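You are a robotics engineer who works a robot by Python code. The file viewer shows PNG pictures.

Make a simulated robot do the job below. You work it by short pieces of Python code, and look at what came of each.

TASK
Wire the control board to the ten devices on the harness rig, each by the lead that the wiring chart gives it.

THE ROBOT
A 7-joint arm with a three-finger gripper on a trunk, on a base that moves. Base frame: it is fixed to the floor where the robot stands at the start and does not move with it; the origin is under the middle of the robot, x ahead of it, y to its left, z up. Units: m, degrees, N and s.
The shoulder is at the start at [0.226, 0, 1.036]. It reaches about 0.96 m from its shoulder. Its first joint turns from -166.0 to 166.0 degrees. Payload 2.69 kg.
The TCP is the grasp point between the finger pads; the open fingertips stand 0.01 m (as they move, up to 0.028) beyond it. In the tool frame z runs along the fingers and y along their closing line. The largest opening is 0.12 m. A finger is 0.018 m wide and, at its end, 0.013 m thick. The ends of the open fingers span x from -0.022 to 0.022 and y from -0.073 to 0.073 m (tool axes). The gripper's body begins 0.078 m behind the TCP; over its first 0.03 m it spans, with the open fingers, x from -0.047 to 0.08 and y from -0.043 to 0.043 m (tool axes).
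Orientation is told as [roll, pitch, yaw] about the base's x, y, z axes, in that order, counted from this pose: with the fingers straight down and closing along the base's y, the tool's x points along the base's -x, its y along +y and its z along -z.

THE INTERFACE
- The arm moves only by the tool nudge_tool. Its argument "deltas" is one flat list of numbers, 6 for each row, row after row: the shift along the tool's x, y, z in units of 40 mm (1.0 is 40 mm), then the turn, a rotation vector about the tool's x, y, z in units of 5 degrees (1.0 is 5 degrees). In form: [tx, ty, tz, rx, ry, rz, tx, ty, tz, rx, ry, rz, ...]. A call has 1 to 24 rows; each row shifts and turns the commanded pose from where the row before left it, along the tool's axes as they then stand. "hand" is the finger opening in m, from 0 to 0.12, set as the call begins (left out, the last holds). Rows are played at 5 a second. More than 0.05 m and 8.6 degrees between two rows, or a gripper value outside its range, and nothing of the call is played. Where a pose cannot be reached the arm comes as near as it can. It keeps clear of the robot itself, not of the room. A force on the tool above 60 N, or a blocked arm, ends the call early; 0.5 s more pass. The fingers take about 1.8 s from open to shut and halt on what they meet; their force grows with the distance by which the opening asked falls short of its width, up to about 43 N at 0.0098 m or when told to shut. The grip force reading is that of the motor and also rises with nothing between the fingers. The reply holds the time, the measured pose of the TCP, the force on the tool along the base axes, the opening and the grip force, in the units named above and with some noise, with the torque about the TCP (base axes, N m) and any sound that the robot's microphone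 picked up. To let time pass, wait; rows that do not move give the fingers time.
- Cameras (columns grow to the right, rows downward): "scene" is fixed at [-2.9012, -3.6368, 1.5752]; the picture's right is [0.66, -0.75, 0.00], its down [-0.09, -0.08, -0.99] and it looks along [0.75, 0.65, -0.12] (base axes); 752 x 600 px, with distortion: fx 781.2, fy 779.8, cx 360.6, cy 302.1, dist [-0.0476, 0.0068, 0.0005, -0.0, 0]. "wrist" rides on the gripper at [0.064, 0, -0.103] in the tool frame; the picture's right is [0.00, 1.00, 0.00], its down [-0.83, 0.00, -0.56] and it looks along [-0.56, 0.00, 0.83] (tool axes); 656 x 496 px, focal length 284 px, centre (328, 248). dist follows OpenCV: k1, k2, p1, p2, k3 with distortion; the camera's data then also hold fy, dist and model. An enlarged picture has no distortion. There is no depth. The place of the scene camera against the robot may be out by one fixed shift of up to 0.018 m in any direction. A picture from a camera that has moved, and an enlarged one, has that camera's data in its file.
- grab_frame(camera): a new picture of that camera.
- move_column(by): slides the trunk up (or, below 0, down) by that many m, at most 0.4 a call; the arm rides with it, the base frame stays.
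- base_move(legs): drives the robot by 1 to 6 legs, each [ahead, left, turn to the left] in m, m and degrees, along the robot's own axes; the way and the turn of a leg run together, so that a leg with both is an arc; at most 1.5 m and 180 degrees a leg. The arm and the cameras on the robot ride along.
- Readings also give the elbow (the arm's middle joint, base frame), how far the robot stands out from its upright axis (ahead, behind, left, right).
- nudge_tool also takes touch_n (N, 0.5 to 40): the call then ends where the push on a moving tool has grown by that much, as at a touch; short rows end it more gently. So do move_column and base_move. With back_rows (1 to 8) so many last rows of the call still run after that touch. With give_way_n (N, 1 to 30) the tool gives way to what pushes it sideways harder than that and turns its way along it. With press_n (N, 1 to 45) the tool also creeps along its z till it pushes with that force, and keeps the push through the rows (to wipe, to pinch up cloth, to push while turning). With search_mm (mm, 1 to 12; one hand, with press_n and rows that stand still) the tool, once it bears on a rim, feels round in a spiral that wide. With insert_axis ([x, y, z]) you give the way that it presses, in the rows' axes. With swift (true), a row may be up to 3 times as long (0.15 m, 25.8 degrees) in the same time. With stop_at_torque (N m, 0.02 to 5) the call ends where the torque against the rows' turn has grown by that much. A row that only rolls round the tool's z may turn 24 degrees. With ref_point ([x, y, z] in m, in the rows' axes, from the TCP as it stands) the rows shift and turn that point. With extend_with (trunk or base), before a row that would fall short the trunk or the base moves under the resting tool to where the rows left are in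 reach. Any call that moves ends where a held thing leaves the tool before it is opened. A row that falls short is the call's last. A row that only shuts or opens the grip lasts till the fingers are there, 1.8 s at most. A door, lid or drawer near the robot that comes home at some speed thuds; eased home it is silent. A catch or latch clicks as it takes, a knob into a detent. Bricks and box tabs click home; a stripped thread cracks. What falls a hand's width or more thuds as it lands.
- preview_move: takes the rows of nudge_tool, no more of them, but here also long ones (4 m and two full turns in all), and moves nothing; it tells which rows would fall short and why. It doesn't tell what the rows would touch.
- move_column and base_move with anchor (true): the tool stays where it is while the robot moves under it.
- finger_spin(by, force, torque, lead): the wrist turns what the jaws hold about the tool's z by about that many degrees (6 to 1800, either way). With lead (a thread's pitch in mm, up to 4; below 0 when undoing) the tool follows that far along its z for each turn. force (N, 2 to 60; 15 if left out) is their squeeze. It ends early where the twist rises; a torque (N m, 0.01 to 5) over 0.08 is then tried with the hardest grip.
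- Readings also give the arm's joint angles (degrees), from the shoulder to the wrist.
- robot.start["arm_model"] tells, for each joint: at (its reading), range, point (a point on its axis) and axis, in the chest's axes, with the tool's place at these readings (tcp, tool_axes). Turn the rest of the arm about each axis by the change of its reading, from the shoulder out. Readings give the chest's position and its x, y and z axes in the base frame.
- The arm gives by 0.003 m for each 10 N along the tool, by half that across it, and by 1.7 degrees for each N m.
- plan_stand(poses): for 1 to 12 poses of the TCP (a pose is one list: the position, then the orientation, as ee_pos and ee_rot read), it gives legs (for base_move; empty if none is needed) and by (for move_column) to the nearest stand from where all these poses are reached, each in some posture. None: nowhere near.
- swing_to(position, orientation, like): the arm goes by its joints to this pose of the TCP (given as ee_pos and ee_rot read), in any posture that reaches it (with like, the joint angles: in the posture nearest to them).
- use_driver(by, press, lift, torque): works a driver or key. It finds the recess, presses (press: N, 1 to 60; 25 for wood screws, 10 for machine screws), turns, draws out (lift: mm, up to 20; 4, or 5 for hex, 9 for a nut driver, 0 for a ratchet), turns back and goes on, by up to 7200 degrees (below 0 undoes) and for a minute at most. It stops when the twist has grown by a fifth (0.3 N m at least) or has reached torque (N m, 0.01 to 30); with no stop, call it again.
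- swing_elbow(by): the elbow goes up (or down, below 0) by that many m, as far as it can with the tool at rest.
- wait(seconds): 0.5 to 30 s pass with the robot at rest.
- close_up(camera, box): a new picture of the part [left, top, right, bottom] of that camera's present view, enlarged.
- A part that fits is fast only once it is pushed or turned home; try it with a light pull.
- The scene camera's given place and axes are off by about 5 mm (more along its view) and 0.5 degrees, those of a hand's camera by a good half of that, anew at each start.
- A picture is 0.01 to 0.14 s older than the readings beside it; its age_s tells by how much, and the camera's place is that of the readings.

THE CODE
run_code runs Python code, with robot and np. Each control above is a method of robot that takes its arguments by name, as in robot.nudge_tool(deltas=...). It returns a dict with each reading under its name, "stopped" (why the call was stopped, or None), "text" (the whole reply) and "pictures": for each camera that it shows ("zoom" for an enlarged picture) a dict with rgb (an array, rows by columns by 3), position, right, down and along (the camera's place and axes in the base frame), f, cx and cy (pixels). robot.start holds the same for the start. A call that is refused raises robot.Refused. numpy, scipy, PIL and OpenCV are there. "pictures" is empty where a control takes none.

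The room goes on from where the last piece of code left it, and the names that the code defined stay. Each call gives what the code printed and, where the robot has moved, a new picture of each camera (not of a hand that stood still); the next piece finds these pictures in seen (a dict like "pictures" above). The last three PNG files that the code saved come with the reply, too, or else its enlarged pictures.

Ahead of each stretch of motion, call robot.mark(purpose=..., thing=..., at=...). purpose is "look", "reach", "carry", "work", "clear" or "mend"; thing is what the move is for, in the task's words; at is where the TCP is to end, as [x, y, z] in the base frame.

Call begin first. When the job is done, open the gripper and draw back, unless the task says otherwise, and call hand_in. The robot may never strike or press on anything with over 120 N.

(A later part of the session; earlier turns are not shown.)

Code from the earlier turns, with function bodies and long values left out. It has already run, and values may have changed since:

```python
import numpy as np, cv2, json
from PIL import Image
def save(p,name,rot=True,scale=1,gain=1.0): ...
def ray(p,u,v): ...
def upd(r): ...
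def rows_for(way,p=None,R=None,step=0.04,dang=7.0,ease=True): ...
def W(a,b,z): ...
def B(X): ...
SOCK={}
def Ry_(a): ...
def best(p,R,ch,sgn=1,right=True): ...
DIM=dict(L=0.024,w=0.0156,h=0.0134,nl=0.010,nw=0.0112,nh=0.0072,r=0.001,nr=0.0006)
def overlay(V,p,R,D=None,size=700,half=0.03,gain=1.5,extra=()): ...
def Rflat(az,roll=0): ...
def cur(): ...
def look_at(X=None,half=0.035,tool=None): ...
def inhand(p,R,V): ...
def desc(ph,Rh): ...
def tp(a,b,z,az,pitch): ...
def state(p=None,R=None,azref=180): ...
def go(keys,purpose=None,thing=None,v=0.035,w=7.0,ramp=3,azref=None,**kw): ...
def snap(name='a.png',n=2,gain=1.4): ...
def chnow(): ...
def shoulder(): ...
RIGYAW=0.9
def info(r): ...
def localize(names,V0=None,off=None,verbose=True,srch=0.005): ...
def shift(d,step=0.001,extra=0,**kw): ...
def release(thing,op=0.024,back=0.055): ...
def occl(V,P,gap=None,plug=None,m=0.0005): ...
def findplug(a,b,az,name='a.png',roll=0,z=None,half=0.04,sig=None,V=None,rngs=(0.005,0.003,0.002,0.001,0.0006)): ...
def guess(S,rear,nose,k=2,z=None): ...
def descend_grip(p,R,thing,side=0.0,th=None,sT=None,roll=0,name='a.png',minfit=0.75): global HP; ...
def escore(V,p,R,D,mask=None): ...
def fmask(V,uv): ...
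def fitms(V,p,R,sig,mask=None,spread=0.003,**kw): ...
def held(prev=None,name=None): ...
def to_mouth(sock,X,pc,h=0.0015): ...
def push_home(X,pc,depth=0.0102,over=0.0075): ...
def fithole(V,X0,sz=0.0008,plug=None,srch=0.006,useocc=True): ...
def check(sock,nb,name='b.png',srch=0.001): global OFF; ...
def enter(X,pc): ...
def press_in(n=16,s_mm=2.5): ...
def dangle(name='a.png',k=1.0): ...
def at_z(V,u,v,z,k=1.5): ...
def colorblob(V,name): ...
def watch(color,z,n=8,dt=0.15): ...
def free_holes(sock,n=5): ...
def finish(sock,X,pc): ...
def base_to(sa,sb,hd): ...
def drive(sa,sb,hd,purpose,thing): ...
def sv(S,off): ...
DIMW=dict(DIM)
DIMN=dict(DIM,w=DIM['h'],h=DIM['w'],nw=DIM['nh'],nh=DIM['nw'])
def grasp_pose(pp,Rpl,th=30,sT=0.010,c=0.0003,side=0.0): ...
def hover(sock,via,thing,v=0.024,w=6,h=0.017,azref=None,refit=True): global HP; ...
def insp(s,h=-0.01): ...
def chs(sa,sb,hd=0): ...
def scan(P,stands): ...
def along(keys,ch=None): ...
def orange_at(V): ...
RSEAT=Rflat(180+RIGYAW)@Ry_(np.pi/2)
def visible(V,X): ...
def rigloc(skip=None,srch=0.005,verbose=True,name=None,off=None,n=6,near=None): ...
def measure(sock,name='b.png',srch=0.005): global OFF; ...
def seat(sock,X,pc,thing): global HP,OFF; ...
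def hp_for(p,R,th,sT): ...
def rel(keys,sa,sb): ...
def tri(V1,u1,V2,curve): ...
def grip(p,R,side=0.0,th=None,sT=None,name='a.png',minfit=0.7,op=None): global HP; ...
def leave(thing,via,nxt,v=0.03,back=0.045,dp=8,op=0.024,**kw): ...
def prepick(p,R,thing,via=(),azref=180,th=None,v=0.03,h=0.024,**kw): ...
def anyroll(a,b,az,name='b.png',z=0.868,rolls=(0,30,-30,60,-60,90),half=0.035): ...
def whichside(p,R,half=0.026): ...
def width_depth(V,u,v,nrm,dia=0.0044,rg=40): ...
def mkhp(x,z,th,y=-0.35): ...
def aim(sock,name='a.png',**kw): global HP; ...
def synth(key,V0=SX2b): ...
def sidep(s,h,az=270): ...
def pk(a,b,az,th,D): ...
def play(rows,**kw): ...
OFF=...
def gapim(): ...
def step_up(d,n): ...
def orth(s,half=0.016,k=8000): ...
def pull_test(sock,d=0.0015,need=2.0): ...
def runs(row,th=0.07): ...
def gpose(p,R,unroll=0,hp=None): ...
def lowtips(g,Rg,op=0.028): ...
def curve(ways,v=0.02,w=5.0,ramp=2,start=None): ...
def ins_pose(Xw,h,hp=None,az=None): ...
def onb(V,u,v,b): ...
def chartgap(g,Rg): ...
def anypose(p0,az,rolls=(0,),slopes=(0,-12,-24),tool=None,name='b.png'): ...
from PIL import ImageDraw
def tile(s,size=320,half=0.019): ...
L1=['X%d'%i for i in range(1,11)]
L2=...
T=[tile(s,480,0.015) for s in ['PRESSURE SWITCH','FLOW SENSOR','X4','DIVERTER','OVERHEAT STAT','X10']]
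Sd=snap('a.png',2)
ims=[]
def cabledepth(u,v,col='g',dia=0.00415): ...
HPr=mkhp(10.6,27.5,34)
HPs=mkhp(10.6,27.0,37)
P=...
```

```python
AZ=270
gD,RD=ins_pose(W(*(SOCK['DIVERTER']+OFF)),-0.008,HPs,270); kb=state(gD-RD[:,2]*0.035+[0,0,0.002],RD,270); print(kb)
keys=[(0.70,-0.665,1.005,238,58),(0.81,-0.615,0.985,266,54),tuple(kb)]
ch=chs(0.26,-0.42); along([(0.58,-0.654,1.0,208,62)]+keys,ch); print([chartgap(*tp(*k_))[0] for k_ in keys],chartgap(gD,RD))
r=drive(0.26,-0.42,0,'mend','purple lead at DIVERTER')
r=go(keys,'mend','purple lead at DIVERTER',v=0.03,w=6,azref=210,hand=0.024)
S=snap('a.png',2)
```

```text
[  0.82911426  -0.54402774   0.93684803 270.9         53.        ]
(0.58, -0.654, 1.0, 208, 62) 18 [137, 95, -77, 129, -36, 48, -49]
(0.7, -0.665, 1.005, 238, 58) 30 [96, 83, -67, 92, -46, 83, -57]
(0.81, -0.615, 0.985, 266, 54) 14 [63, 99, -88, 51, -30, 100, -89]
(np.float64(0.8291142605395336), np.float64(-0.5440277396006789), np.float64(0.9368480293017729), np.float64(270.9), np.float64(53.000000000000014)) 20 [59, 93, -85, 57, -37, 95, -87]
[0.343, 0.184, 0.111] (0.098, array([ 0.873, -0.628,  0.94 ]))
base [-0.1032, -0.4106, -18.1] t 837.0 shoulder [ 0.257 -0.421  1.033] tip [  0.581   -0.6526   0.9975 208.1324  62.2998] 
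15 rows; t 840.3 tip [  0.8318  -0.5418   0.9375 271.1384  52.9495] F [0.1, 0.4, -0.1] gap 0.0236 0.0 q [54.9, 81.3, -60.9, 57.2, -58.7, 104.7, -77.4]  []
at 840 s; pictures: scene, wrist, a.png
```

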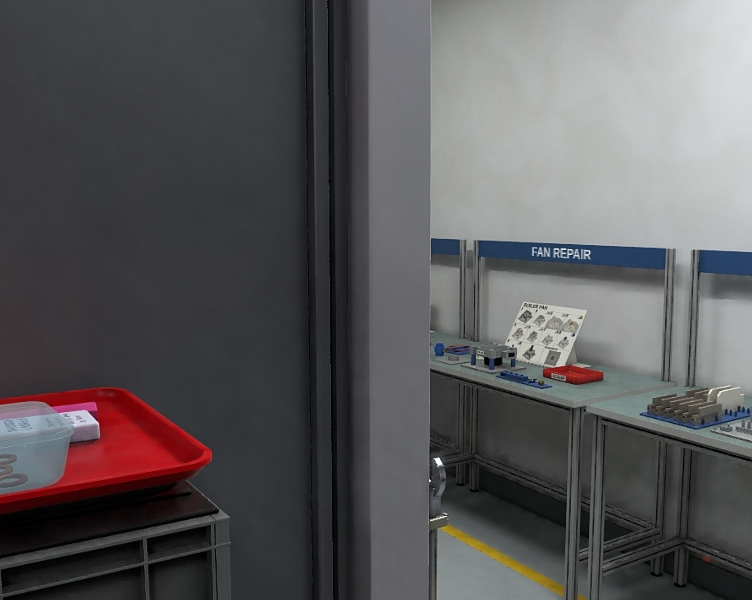

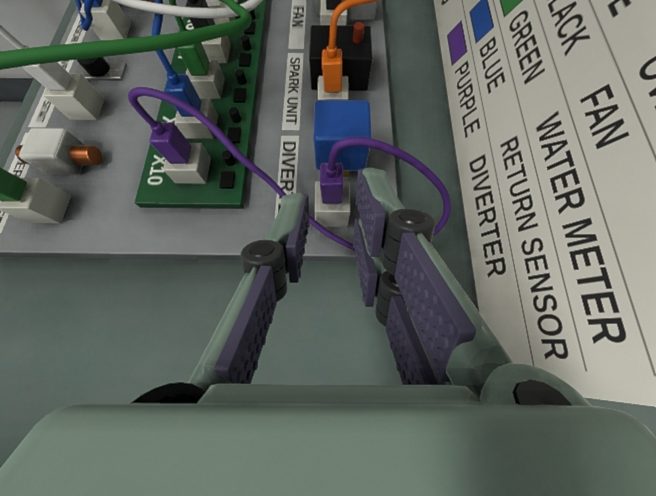

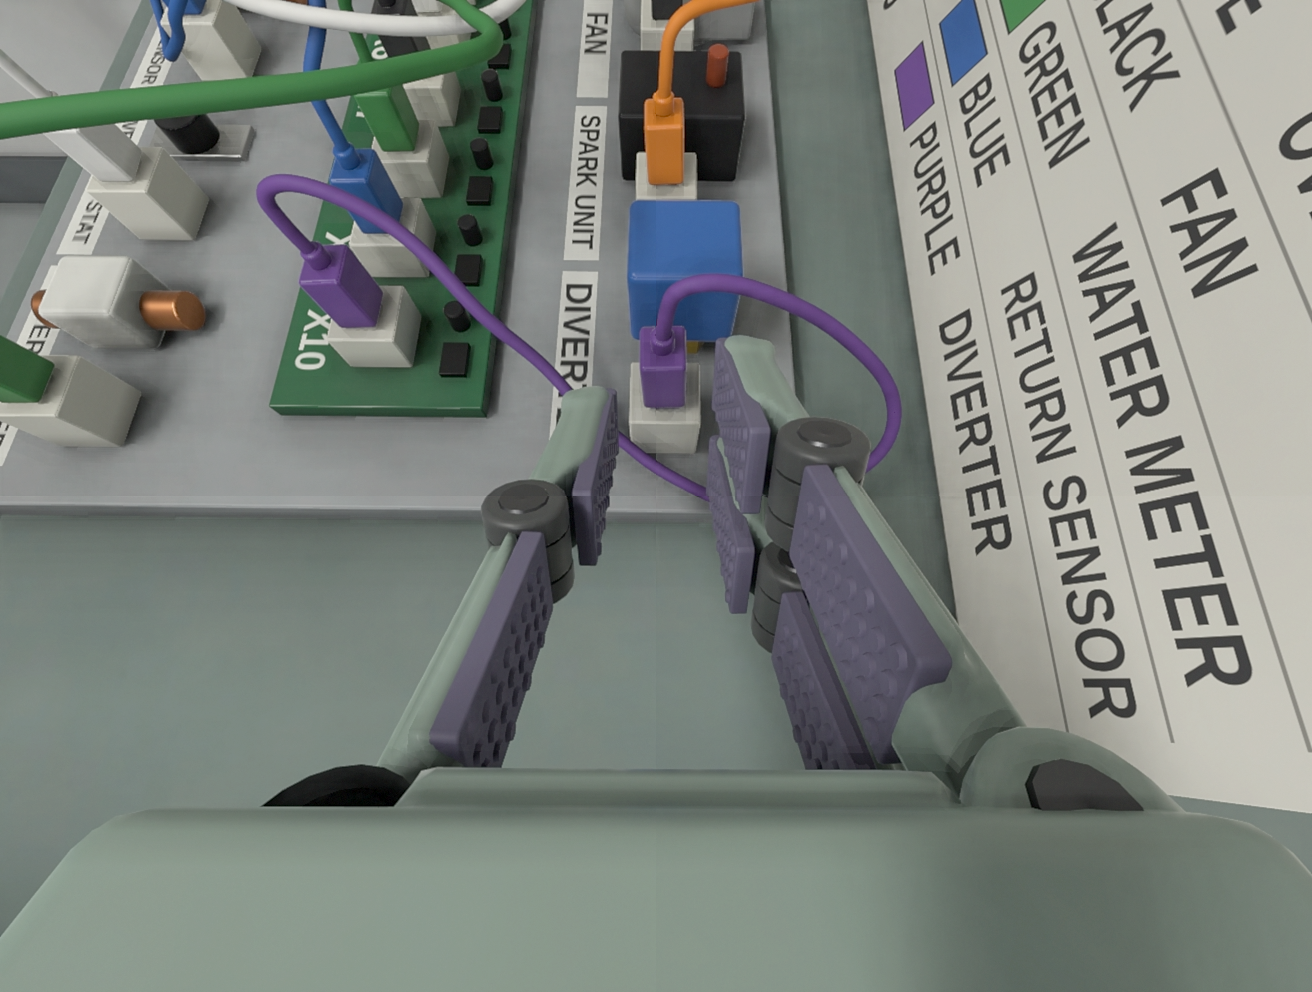

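```python
def repress(sock,thing,hp,az,Dm):
    DIM.update(Dm); X0=W(*(SOCK[sock]+OFF)); R0=Rflat(az+RIGYAW)@Ry_(np.pi/2); D_=dict(Dm,nl=0.0001)
    V=look_at(X0+[0,0,0.012],0.028); p,R,D,inf=fitms(V,X0+[0,0,Dm['L']+0.002],R0,[.003,.003,.003,.04,.04,.04],spread=0.004,D=D_,mask=fmask)
    print('rear',(1000*B(p-X0)).round(1),B(R[:,0]).round(3),round(inf['inl'],2),round(inf['score'],2)); ims=[overlay(V,p,R,size=500)]
    if inf['inl']<0.75: Image.fromarray(ims[0]).save('b.png'); return None
    Rg=R0@hp[1].T; g=p-Rg@hp[0]; robot.mark(purpose='mend',thing=thing,at=g.round(4).tolist())
    rows=np.vstack([rows_for([(g-Rg[:,2]*0.012,Rg,0.008),(g,Rg,0.004)],*V['pose'],dang=2),np.zeros((1,6))]); r=play(rows,touch_n=4); print(info(r))
    V=look_at(tool=[0.004,0,0.028],half=0.028); p2,R2,D,inf=fitms(V,p,R,[.003,.003,.003,.03,.03,.03],spread=0.002,D=D_,mask=fmask)
    d=desc(*inhand(p2,R2,V)); print(d,round(inf['inl'],2)); ims.append(overlay(V,p2,R2,size=500)); Image.fromarray(np.hstack(ims)).save('b.png')
    if r['stopped'] or inf['inl']<0.7 or d['pos'][2]>29.5 or abs(d['pos'][0]-10.6)>2.5 or abs(d['pos'][1])>2.5: print('CHECK'); return None
    if abs(d['pos'][1]+0.3)>0.8: play(np.array([[0,(d['pos'][1]+0.3)/40,0,0,0,0]]))
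    return squeeze_press(thing)
def squeeze_press(thing):
    ima=gapim(); r=play(np.zeros((1,6)),hand=0.004); print(info(r))
    robot.mark(purpose='work',thing=thing,at=(cur()[0]-[0,0,0.002]).round(4).tolist())
    p,R=cur(); r=upd(robot.nudge_tool(deltas=[0.0]*42,press_n=15,insert_axis=(R.T@np.array([0,0,-1.])).tolist())); print(info(r),'moved',(1000*B(cur()[0]-p)).round(1))
    save(np.hstack([ima,gapim()]),'c.png',rot=False,gain=1.5); return r
r=repress('DIVERTER','purple lead at DIVERTER',HPs,270,DIMN)
```

```text
rear [ 2.5 -2.1 30.8] [ 0.046 -0.004 -0.999] 0.87 0.98
({'time_s': 842.7, 'wrist_force': [0.5, 1.0, -0.5], 'moment': [0.0, 0.0, 0.01], 'finger_gap': 0.0236, 'grip_force': 0.1}, [])
{'pos': [10.2, 0.3, 28.6], 'theta': np.float64(38.3), 'yaw': np.float64(2.9), 'roll': np.float64(0.4)} 0.96
({'time_s': 843.7, 'wrist_force': [1.6, 2.3, -0.3], 'mean force': [0.45, 0.49, 0.08], 'moment': [0.05, 0.01, -0.05], 'finger_gap': 0.014, 'grip_force': 40.4}, [])
({'time_s': 845.3, 'wrist_force': [2.0, 1.2, 15.8], 'mean force': [1.99, -0.01, 11.98], 'moment': [0.4, -0.18, -0.1], 'finger_gap': 0.014, 'grip_force': 39.8}, []) moved [ 0.4 -1.2 -3.2]
at 845 s; pictures: scene, wrist, b.png, c.png
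```

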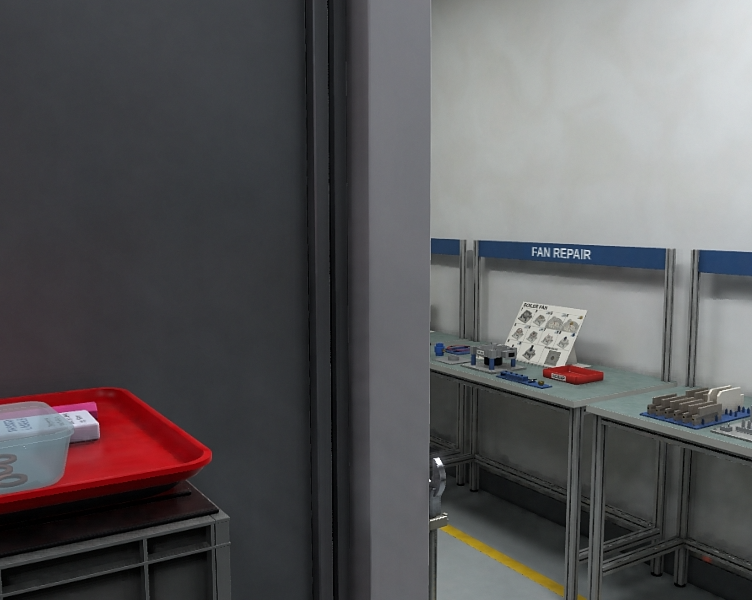

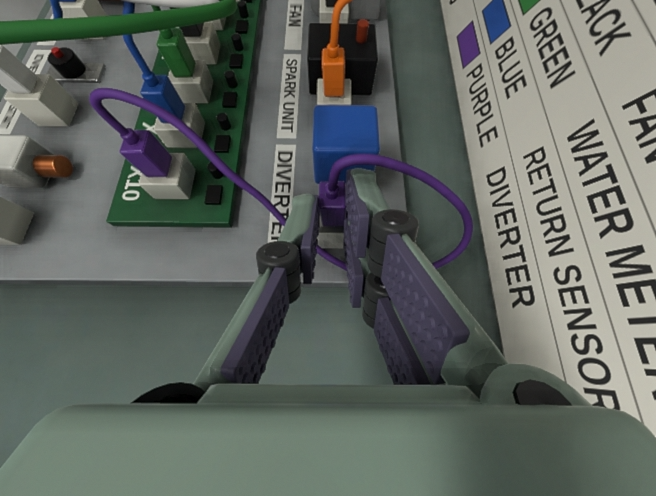

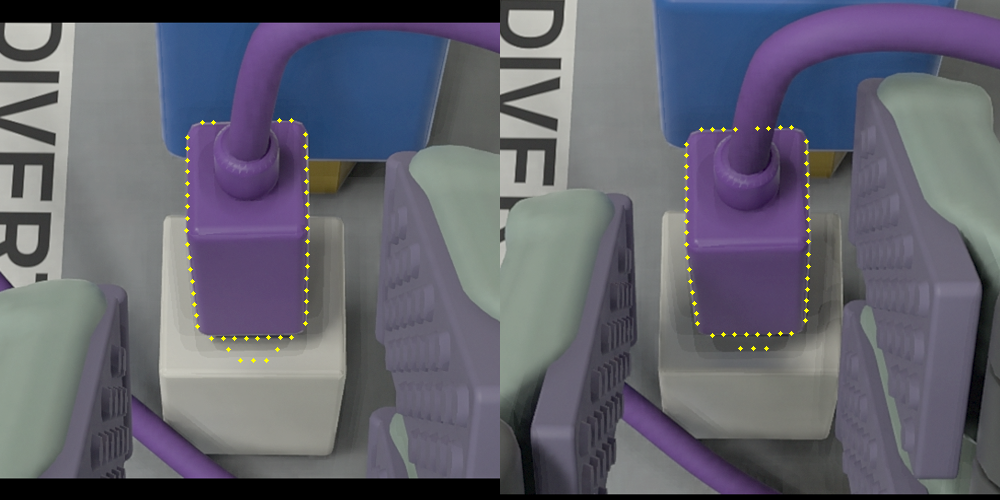

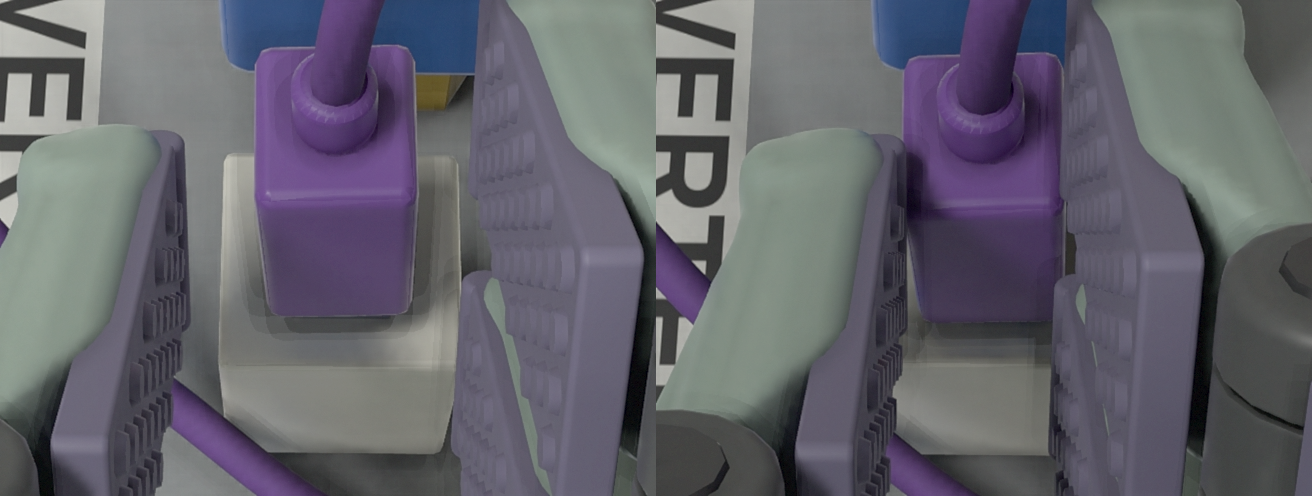

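```python
def ease_off(thing,op=0.024):
    p,R=cur(); up=R.T@np.array([0,0,1.]); robot.mark(purpose='clear',thing=thing,at=(p-R[:,2]*0.04).round(4).tolist())
    r=play(np.tile(np.r_[up*0.003/0.04,0,0,0],(2,1))); print('eased',r['wrist_force'])
    r=play(np.zeros((1,6)),hand=op); print(info(r))
ease_off('purple lead at DIVERTER')
p,R=cur(); k0=state(p-R[:,2]*0.04+[0,0,0.004],R,270)
keys=[tuple(k0),(0.80,-0.625,0.985,262,54),(0.69,-0.665,1.0,232,56),(0.60,-0.645,1.0,203,56)]
along(keys)
r=go(keys,'clear','purple lead at DIVERTER',v=0.03,w=6,azref=270)
S=snap('a.png',2)
T=[tile(s,480,0.015) for s in ['DIVERTER','X10','SPARK UNIT']]; Image.fromarray(np.hstack(T)).save('b.png')
```

```text
eased [3.7, 0.0, 1.4]
({'time_s': 846.8, 'wrist_force': [-0.4, 0.0, 0.1], 'mean force': [0.99, -0.17, 0.92], 'moment': [-0.03, 0.02, 0.0], 'finger_gap': 0.024, 'grip_force': 0.0}, [])
(np.float64(0.8294797119249883), np.float64(-0.5513991661931753), np.float64(0.9450482094397785), np.float64(271.12703388166386), np.float64(53.02408663190567)) 18 [58, 95, -86, 54, -35, 97, -88]
(0.8, -0.625, 0.985, 262, 54) 16 [67, 97, -83, 56, -34, 98, -84]
(0.69, -0.665, 1.0, 232, 56) 32 [99, 81, -65, 98, -52, 80, -49]
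(0.6, -0.645, 1.0, 203, 56) 15 [132, 97, -73, 132, -49, 47, -29]
17 rows; t 850.7 tip [  0.596   -0.6423   0.9985 202.7406  56.0741] F [-0.2, 0.0, 0.0] gap 0.024 0.1 q [118.4, 67.3, -55.4, 132.8, -73.1, 75.2, -10.5]  []
at 851 s; pictures: scene, wrist, a.png, b.png
```

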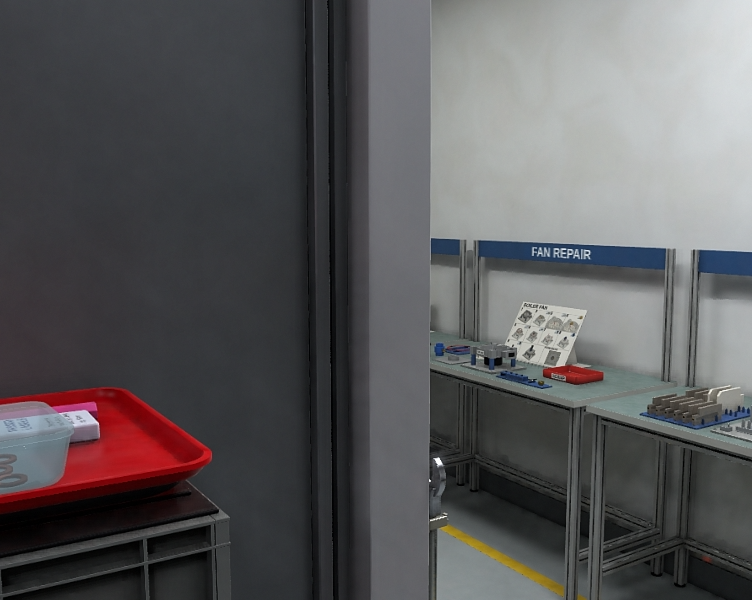

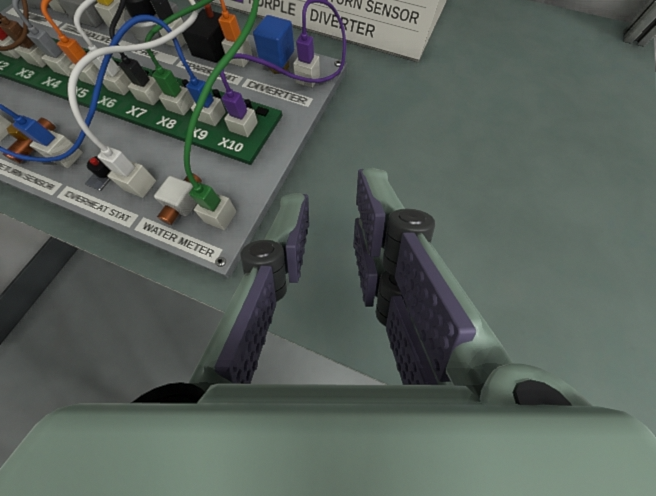

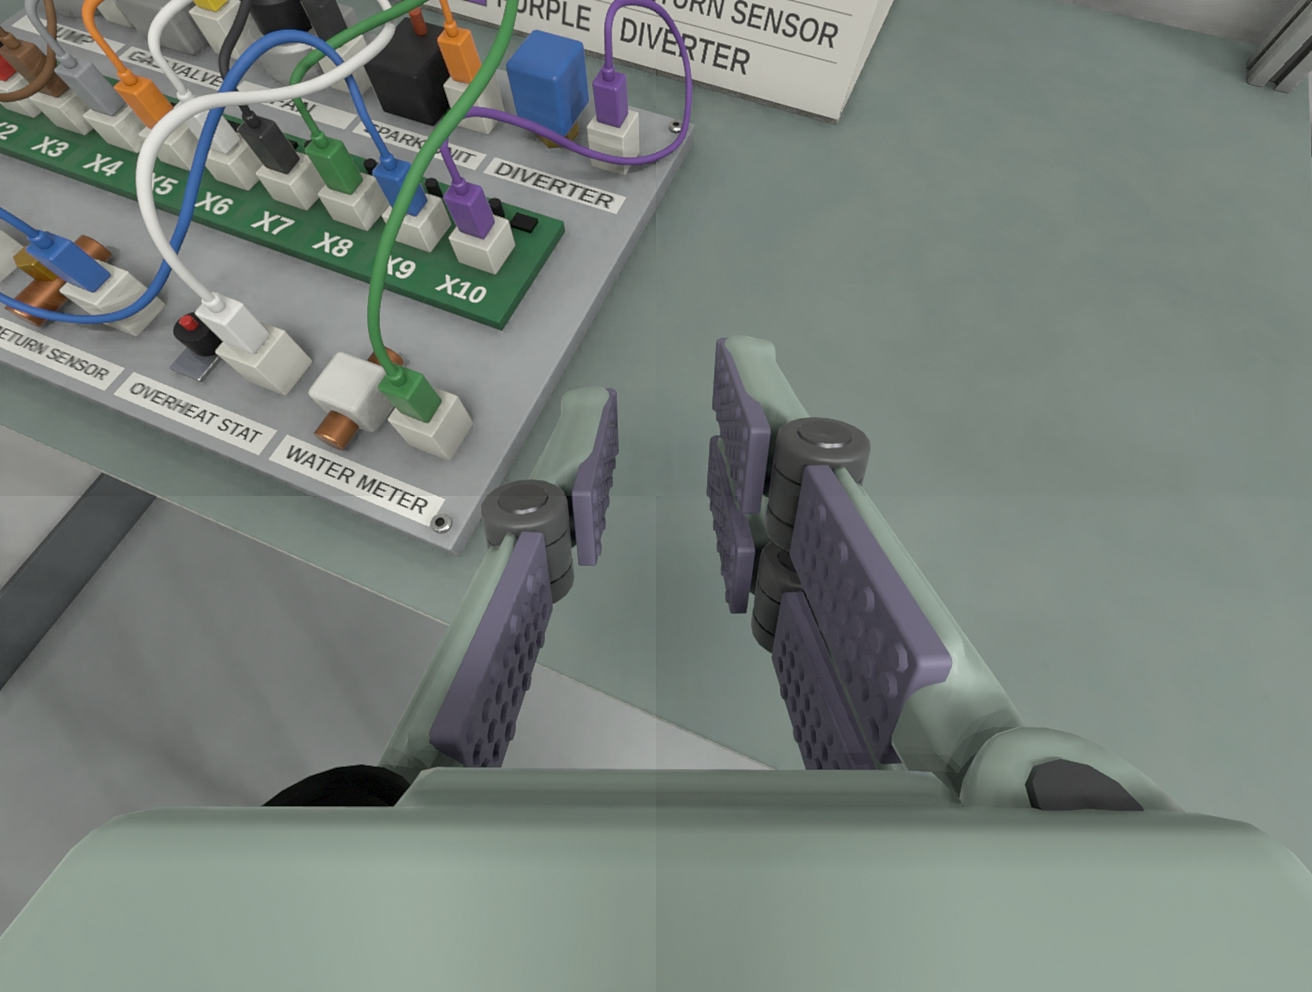

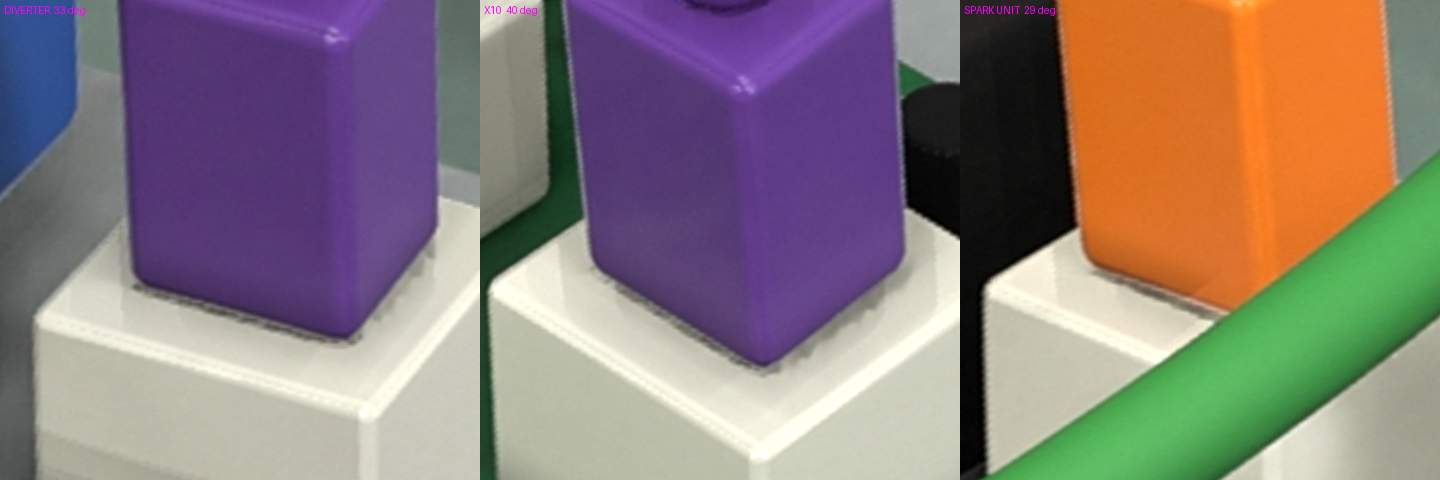

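```python
import inspect
print(HPr,DIMW,OFF,SOCK['PRESSURE SWITCH'])
print(cur())
```

```text
(array([ 0.0106 , -0.00035,  0.0275 ]), array([[-0.82903757,  0.        , -0.5591929 ],
       [ 0.        ,  1.        ,  0.        ],
       [ 0.5591929 ,  0.        , -0.82903757]])) {'L': 0.023265, 'w': 0.015642, 'h': 0.013266, 'nl': 0.010098000000000001, 'nw': 0.010889999999999999, 'nh': 0.0063360000000000005, 'r': 0.001, 'nr': 0.0006} [-0.00194241 -0.00310453 -0.00351115] [ 0.6095 -0.1203  0.901 ]
(array([ 0.34105963, -0.79870506,  1.01414494]), array([[ 0.55644514,  0.07656467,  0.82734917],
       [ 0.04321289, -0.99706445,  0.06320705],
       [ 0.82975988,  0.00058089, -0.55812025]]))
at 851 s; pictures: none, as the robot has not moved
```

```python
V=snap('a.png',2)
print(SOCK)
AZ=180
gP,RP=ins_pose(W(*(SOCK['PRESSURE SWITCH']+OFF)),-0.008,HPr,180)
kb=state(gP-RP[:,2]*0.035+[0,0,0.002],RP,180); kg=state(gP,RP,180)
print(kb,kg)
for st in [(0.10,0.08),(0.10,0.0),(0.08,0.04),(0.06,0.08)]:
    print(st)
    ch=chs(st[0],st[1],0)
    s0=state(azref=200); sh=shoulder()
    k0=(s0[0]+st[0]-sh[0],s0[1]+st[1]-sh[1],s0[2],s0[3],s0[4])
    along([tuple(np.round(k0,3)),(0.52,-0.135,0.975,188,54),tuple(kb.round(3)),tuple(kg.round(3))],ch)
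```

```text
{'X1': array([ 0.7164, -0.1021,  0.901 ]), 'X2': array([ 0.71706, -0.14388,  0.901  ]), 'X3': array([ 0.71772, -0.18566,  0.901  ]), 'X4': array([ 0.71838, -0.22744,  0.901  ]), 'X5': array([ 0.71904, -0.26922,  0.901  ]), 'X6': array([ 0.7197, -0.311 ,  0.901 ]), 'X7': array([ 0.72036, -0.35278,  0.901  ]), 'X8': array([ 0.72102, -0.39456,  0.901  ]), 'X9': array([ 0.72168, -0.43634,  0.901  ]), 'X10': array([ 0.72234, -0.47812,  0.901  ]), 'PUMP': array([ 0.8239, -0.1174,  0.901 ]), 'GAS VALVE': array([ 0.82547, -0.2149 ,  0.901  ]), 'FAN': array([ 0.82704, -0.3124 ,  0.901  ]), 'SPARK UNIT': array([ 0.82861, -0.4099 ,  0.901  ]), 'DIVERTER': array([ 0.83018, -0.5074 ,  0.901  ]), 'PRESSURE SWITCH': array([ 0.6095, -0.1203,  0.901 ]), 'FLOW SENSOR': array([ 0.61107, -0.2179 ,  0.901  ]), 'RETURN SENSOR': array([ 0.61264, -0.3155 ,  0.901  ]), 'OVERHEAT STAT': array([ 0.61421, -0.4131 ,  0.901  ]), 'WATER METER': array([ 0.61578, -0.5107 ,  0.901  ])}
[  0.57303811  -0.12429685   0.93535621 180.9         56.        ] [  0.60205084  -0.12384108   0.91378446 180.9         56.        ]
(0.1, 0.08)
(np.float64(0.438), np.float64(-0.141), np.float64(0.999), np.float64(202.741), np.float64(56.074)) 14 [133, 96, -73, 133, -50, 47, -29]
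(0.52, -0.135, 0.975, 188, 54) 11 [119, 99, -76, 136, -87, 41, 16]
(np.float64(0.573), np.float64(-0.124), np.float64(0.935), np.float64(180.9), np.float64(56.0)) 10 [109, 102, -86, 137, -117, 37, 48]
(np.float64(0.602), np.float64(-0.124), np.float64(0.914), np.float64(180.9), np.float64(56.0)) 14 [103, 98, -89, 133, -122, 40, 49]
(0.1, 0.0)
(np.float64(0.438), np.float64(-0.221), np.float64(0.999), np.float64(202.741), np.float64(56.074)) 14 [133, 96, -73, 133, -50, 47, -29]
(0.52, -0.135, 0.975, 188, 54) 2 [116, 109, -75, 145, -99, 36, 41]
(np.float64(0.573), np.float64(-0.124), np.float64(0.935), np.float64(180.9), np.float64(56.0)) 3 [101, 109, -86, 144, -129, 43, 71]
(np.float64(0.602), np.float64(-0.124), np.float64(0.914), np.float64(180.9), np.float64(56.0)) 7 [95, 104, -90, 140, -134, 46, 70]
(0.08, 0.04)
(np.float64(0.418), np.float64(-0.181), np.float64(0.999), np.float64(202.741), np.float64(56.074)) 14 [133, 96, -73, 133, -50, 47, -29]
(0.52, -0.135, 0.975, 188, 54) 9 [113, 102, -76, 138, -95, 40, 30]
(np.float64(0.573), np.float64(-0.124), np.float64(0.935), np.float64(180.9), np.float64(56.0)) 9 [101, 101, -85, 138, -123, 44, 57]
(np.float64(0.602), np.float64(-0.124), np.float64(0.914), np.float64(180.9), np.float64(56.0)) 13 [96, 96, -88, 134, -128, 46, 56]
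(0.06, 0.08)
(np.float64(0.398), np.float64(-0.141), np.float64(0.999), np.float64(202.741), np.float64(56.074)) 14 [133, 96, -73, 133, -50, 47, -29]
(0.52, -0.135, 0.975, 188, 54) 16 [111, 95, -76, 131, -93, 45, 20]
(np.float64(0.573), np.float64(-0.124), np.float64(0.935), np.float64(180.9), np.float64(56.0)) 16 [101, 94, -84, 131, -118, 46, 43]
(np.float64(0.602), np.float64(-0.124), np.float64(0.914), np.float64(180.9), np.float64(56.0)) 20 [96, 89, -85, 127, -122, 48, 42]
at 851 s; pictures: a.png
```

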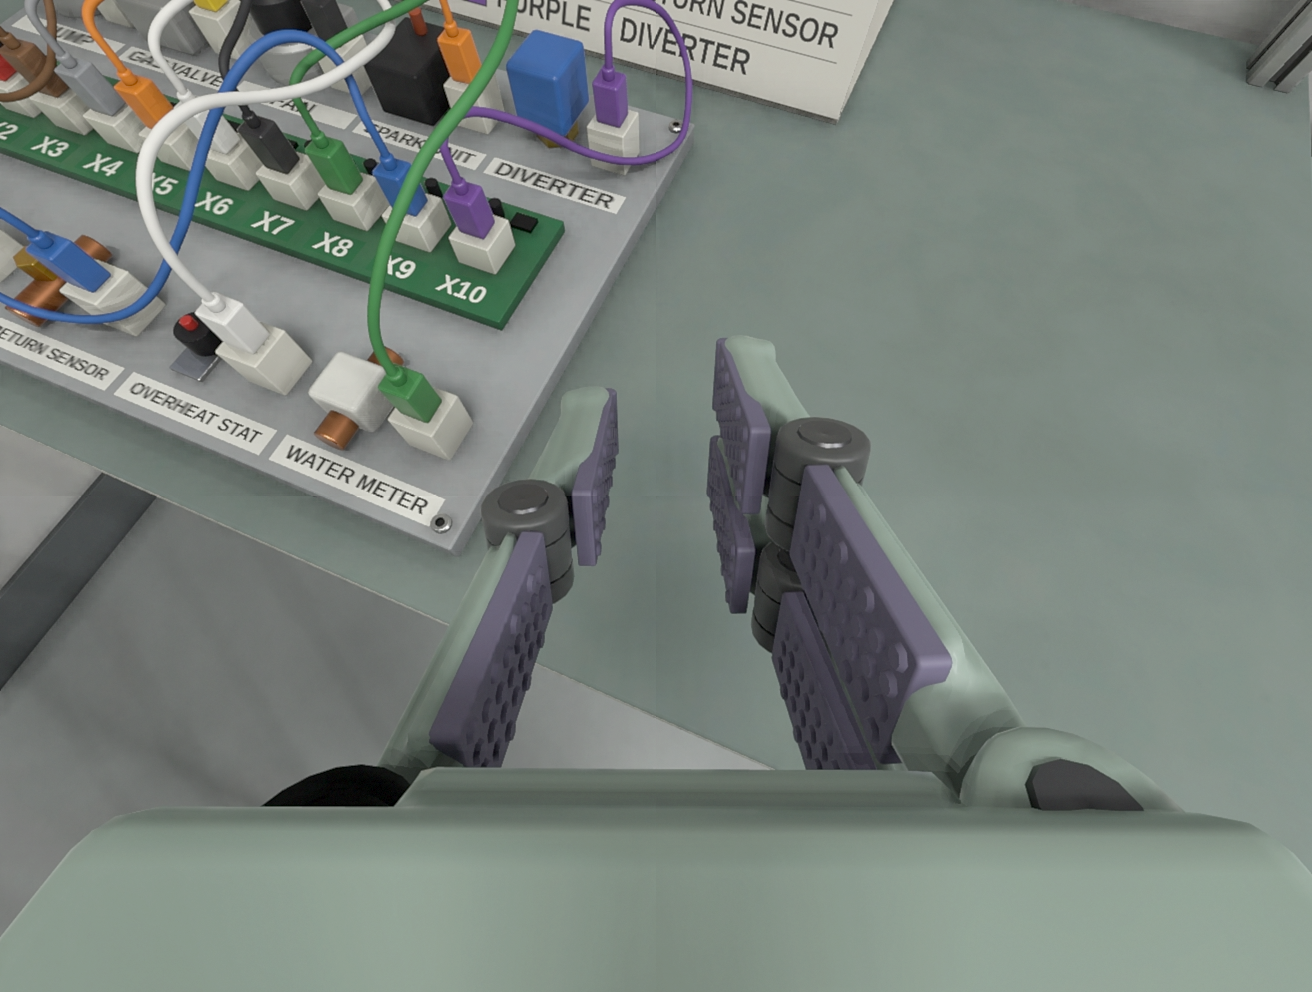

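```python
thing='grey lead at PRESSURE SWITCH'
r=drive(0.10,0.08,0,'mend',thing)
V=snap('a.png',2)
```

```text
base [-0.0953, 0.1082, -18.1] t 855.2 shoulder [0.1   0.074 1.031] tip [  0.4406  -0.1462   0.9983 203.024   55.9797]
at 855 s; pictures: scene, wrist, a.png
```

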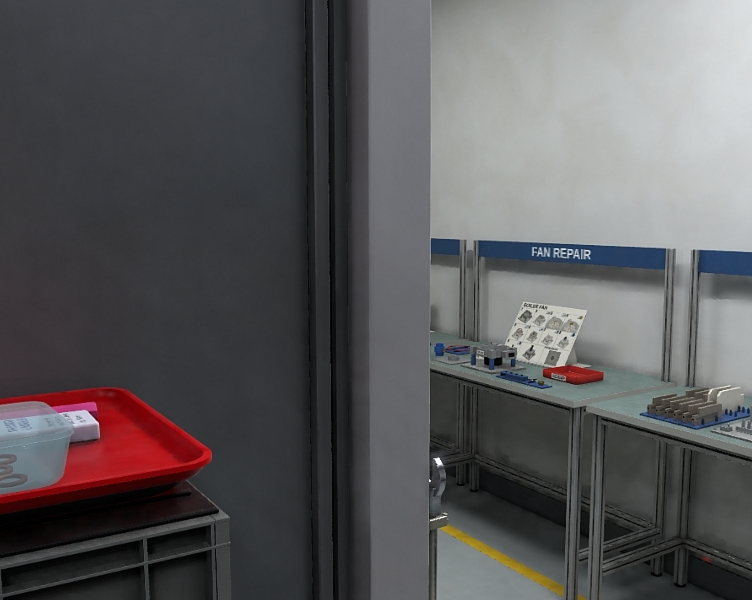

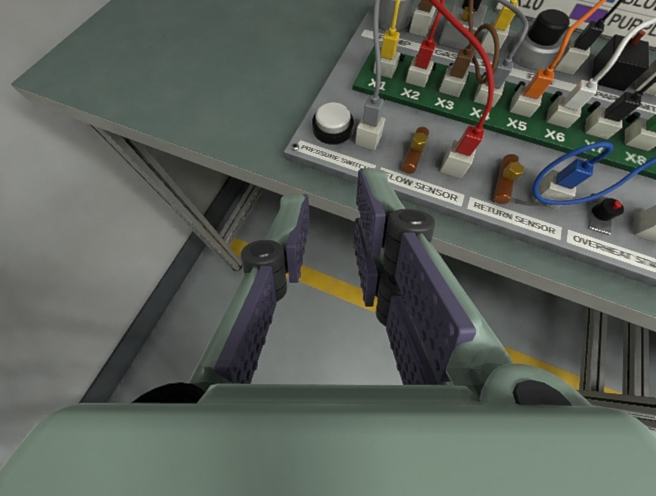

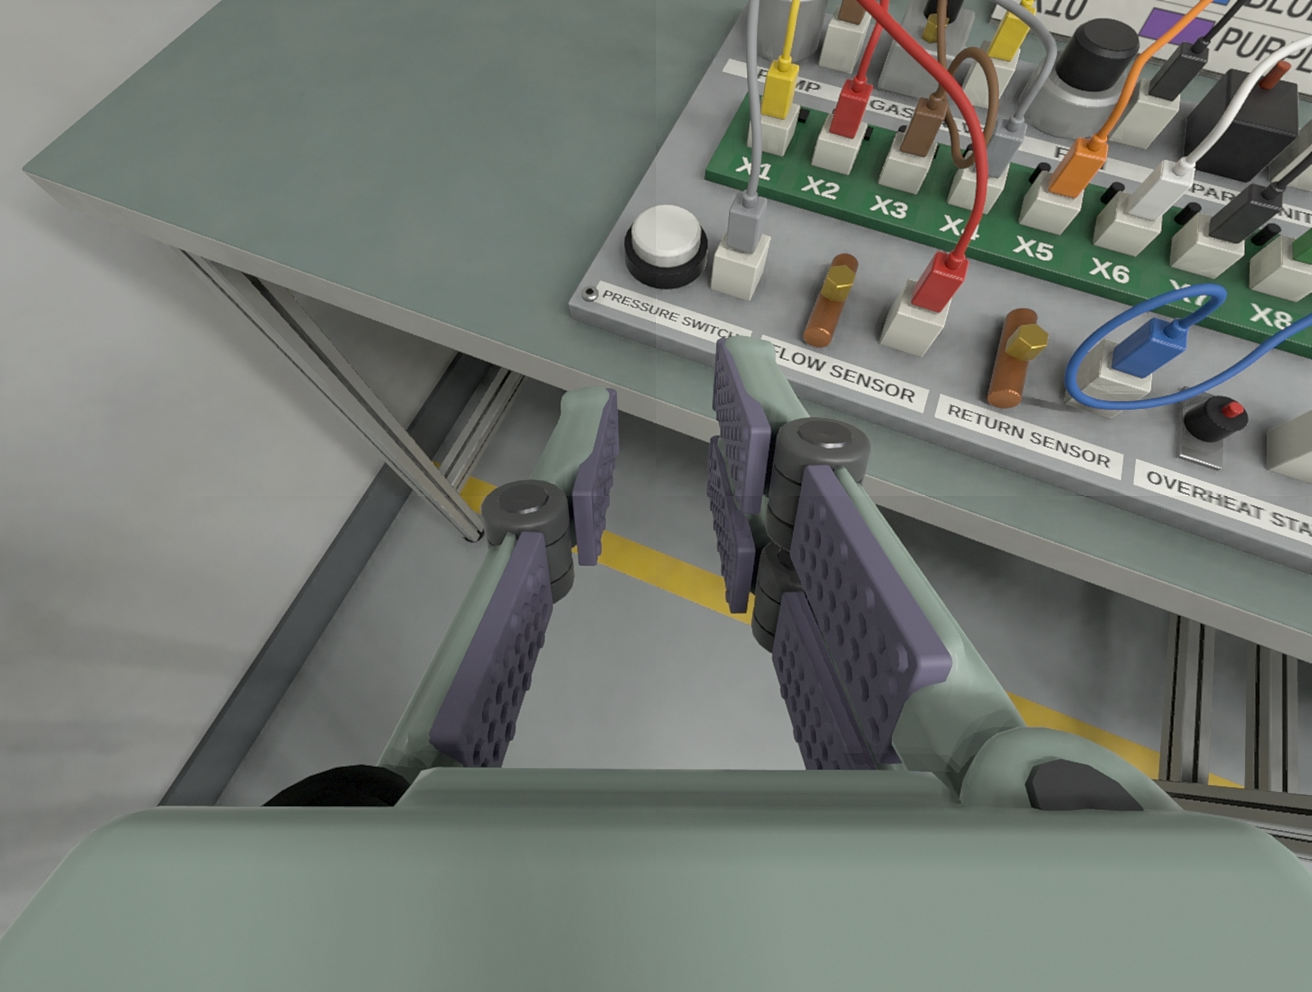

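```python
AZ=180
gP,RP=ins_pose(W(*(SOCK['PRESSURE SWITCH']+OFF)),-0.008,HPr,180)
kb=state(gP-RP[:,2]*0.035+[0,0,0.002],RP,180)
r=go([(0.52,-0.131,0.972,187,56),tuple(kb)],'mend',thing,azref=200,hand=0.027)
if r is not None:
    V=snap('a.png',2)
    Image.fromarray(tile('PRESSURE SWITCH',600,0.02)).save('b.png')
```

```text
7 rows; t 857.1 tip [  0.5741  -0.1241   0.9357 181.338   56.2001] F [-0.1, -0.6, -0.9] gap 0.0268 0.0 q [102.0, 71.8, -72.3, 137.1, -118.5, 66.2, 31.1]  []
at 857 s; pictures: scene, wrist, a.png, b.png
```

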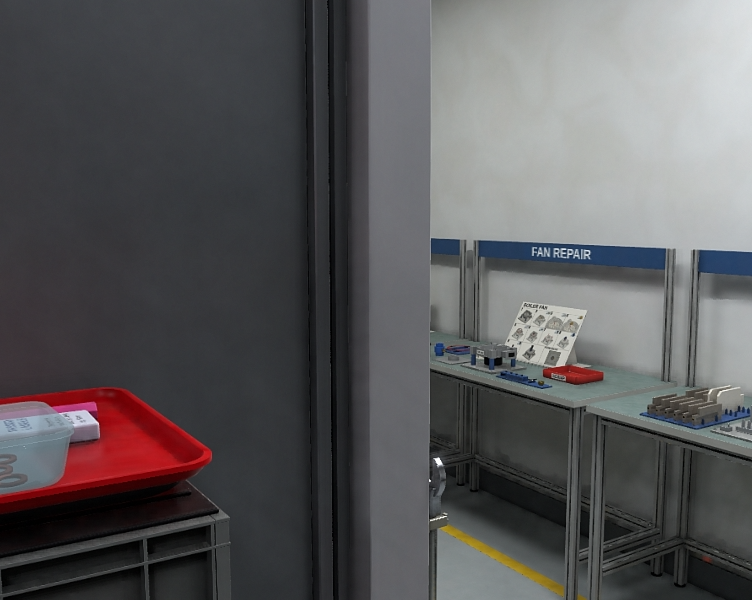

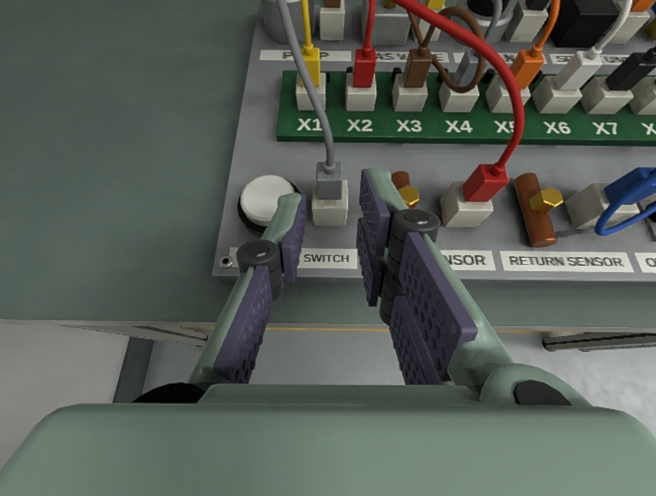

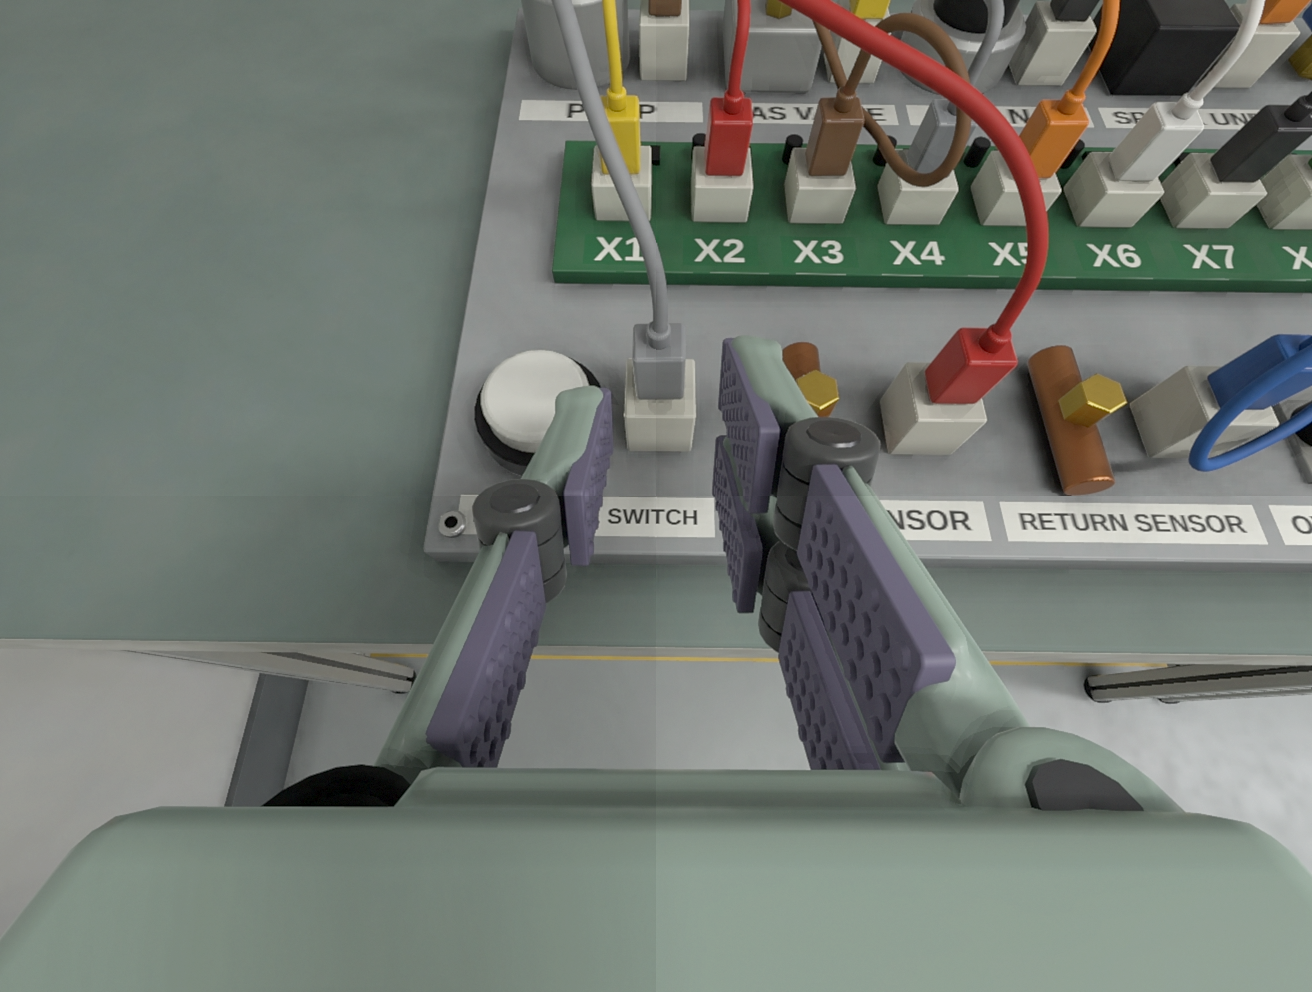

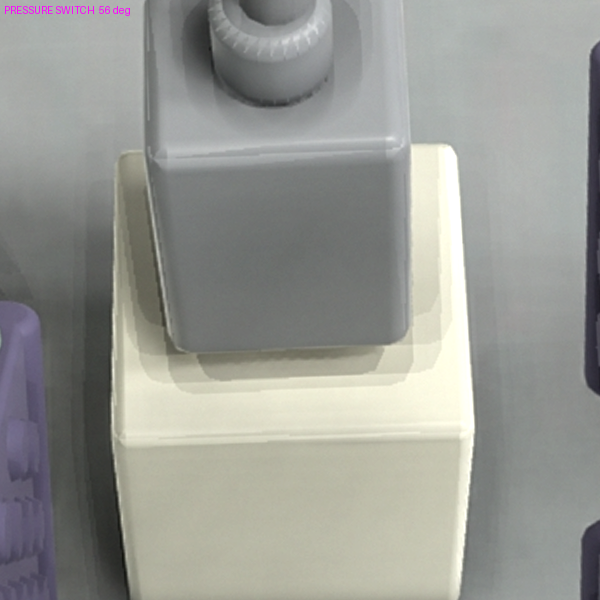

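```python
r=repress('PRESSURE SWITCH',thing,HPr,180,DIMW)
```

```text
rear [ 0.4  1.5 28.8] [-0.034 -0.028 -0.999] 1.0 0.77
({'time_s': 859.0, 'wrist_force': [-0.5, 0.3, -0.5], 'moment': [0.0, -0.01, -0.01], 'finger_gap': 0.0268, 'grip_force': 0.1}, [])
{'pos': [11.6, -0.8, 28.3], 'theta': np.float64(35.3), 'yaw': np.float64(1.5), 'roll': np.float64(0.2)} 1.0
({'time_s': 859.9, 'wrist_force': [0.8, -0.4, 0.7], 'mean force': [0.36, 0.13, 0.1], 'moment': [0.0, -0.02, 0.02], 'finger_gap': 0.0163, 'grip_force': 42.5}, [])
({'time_s': 861.7, 'wrist_force': [2.8, 0.2, 13.3], 'mean force': [2.01, -0.6, 11.82], 'moment': [-0.2, -0.45, -0.04], 'finger_gap': 0.0163, 'grip_force': 43.0}, []) moved [-1.7  0.8 -3.1]
at 862 s; pictures: scene, wrist, b.png, c.png
```

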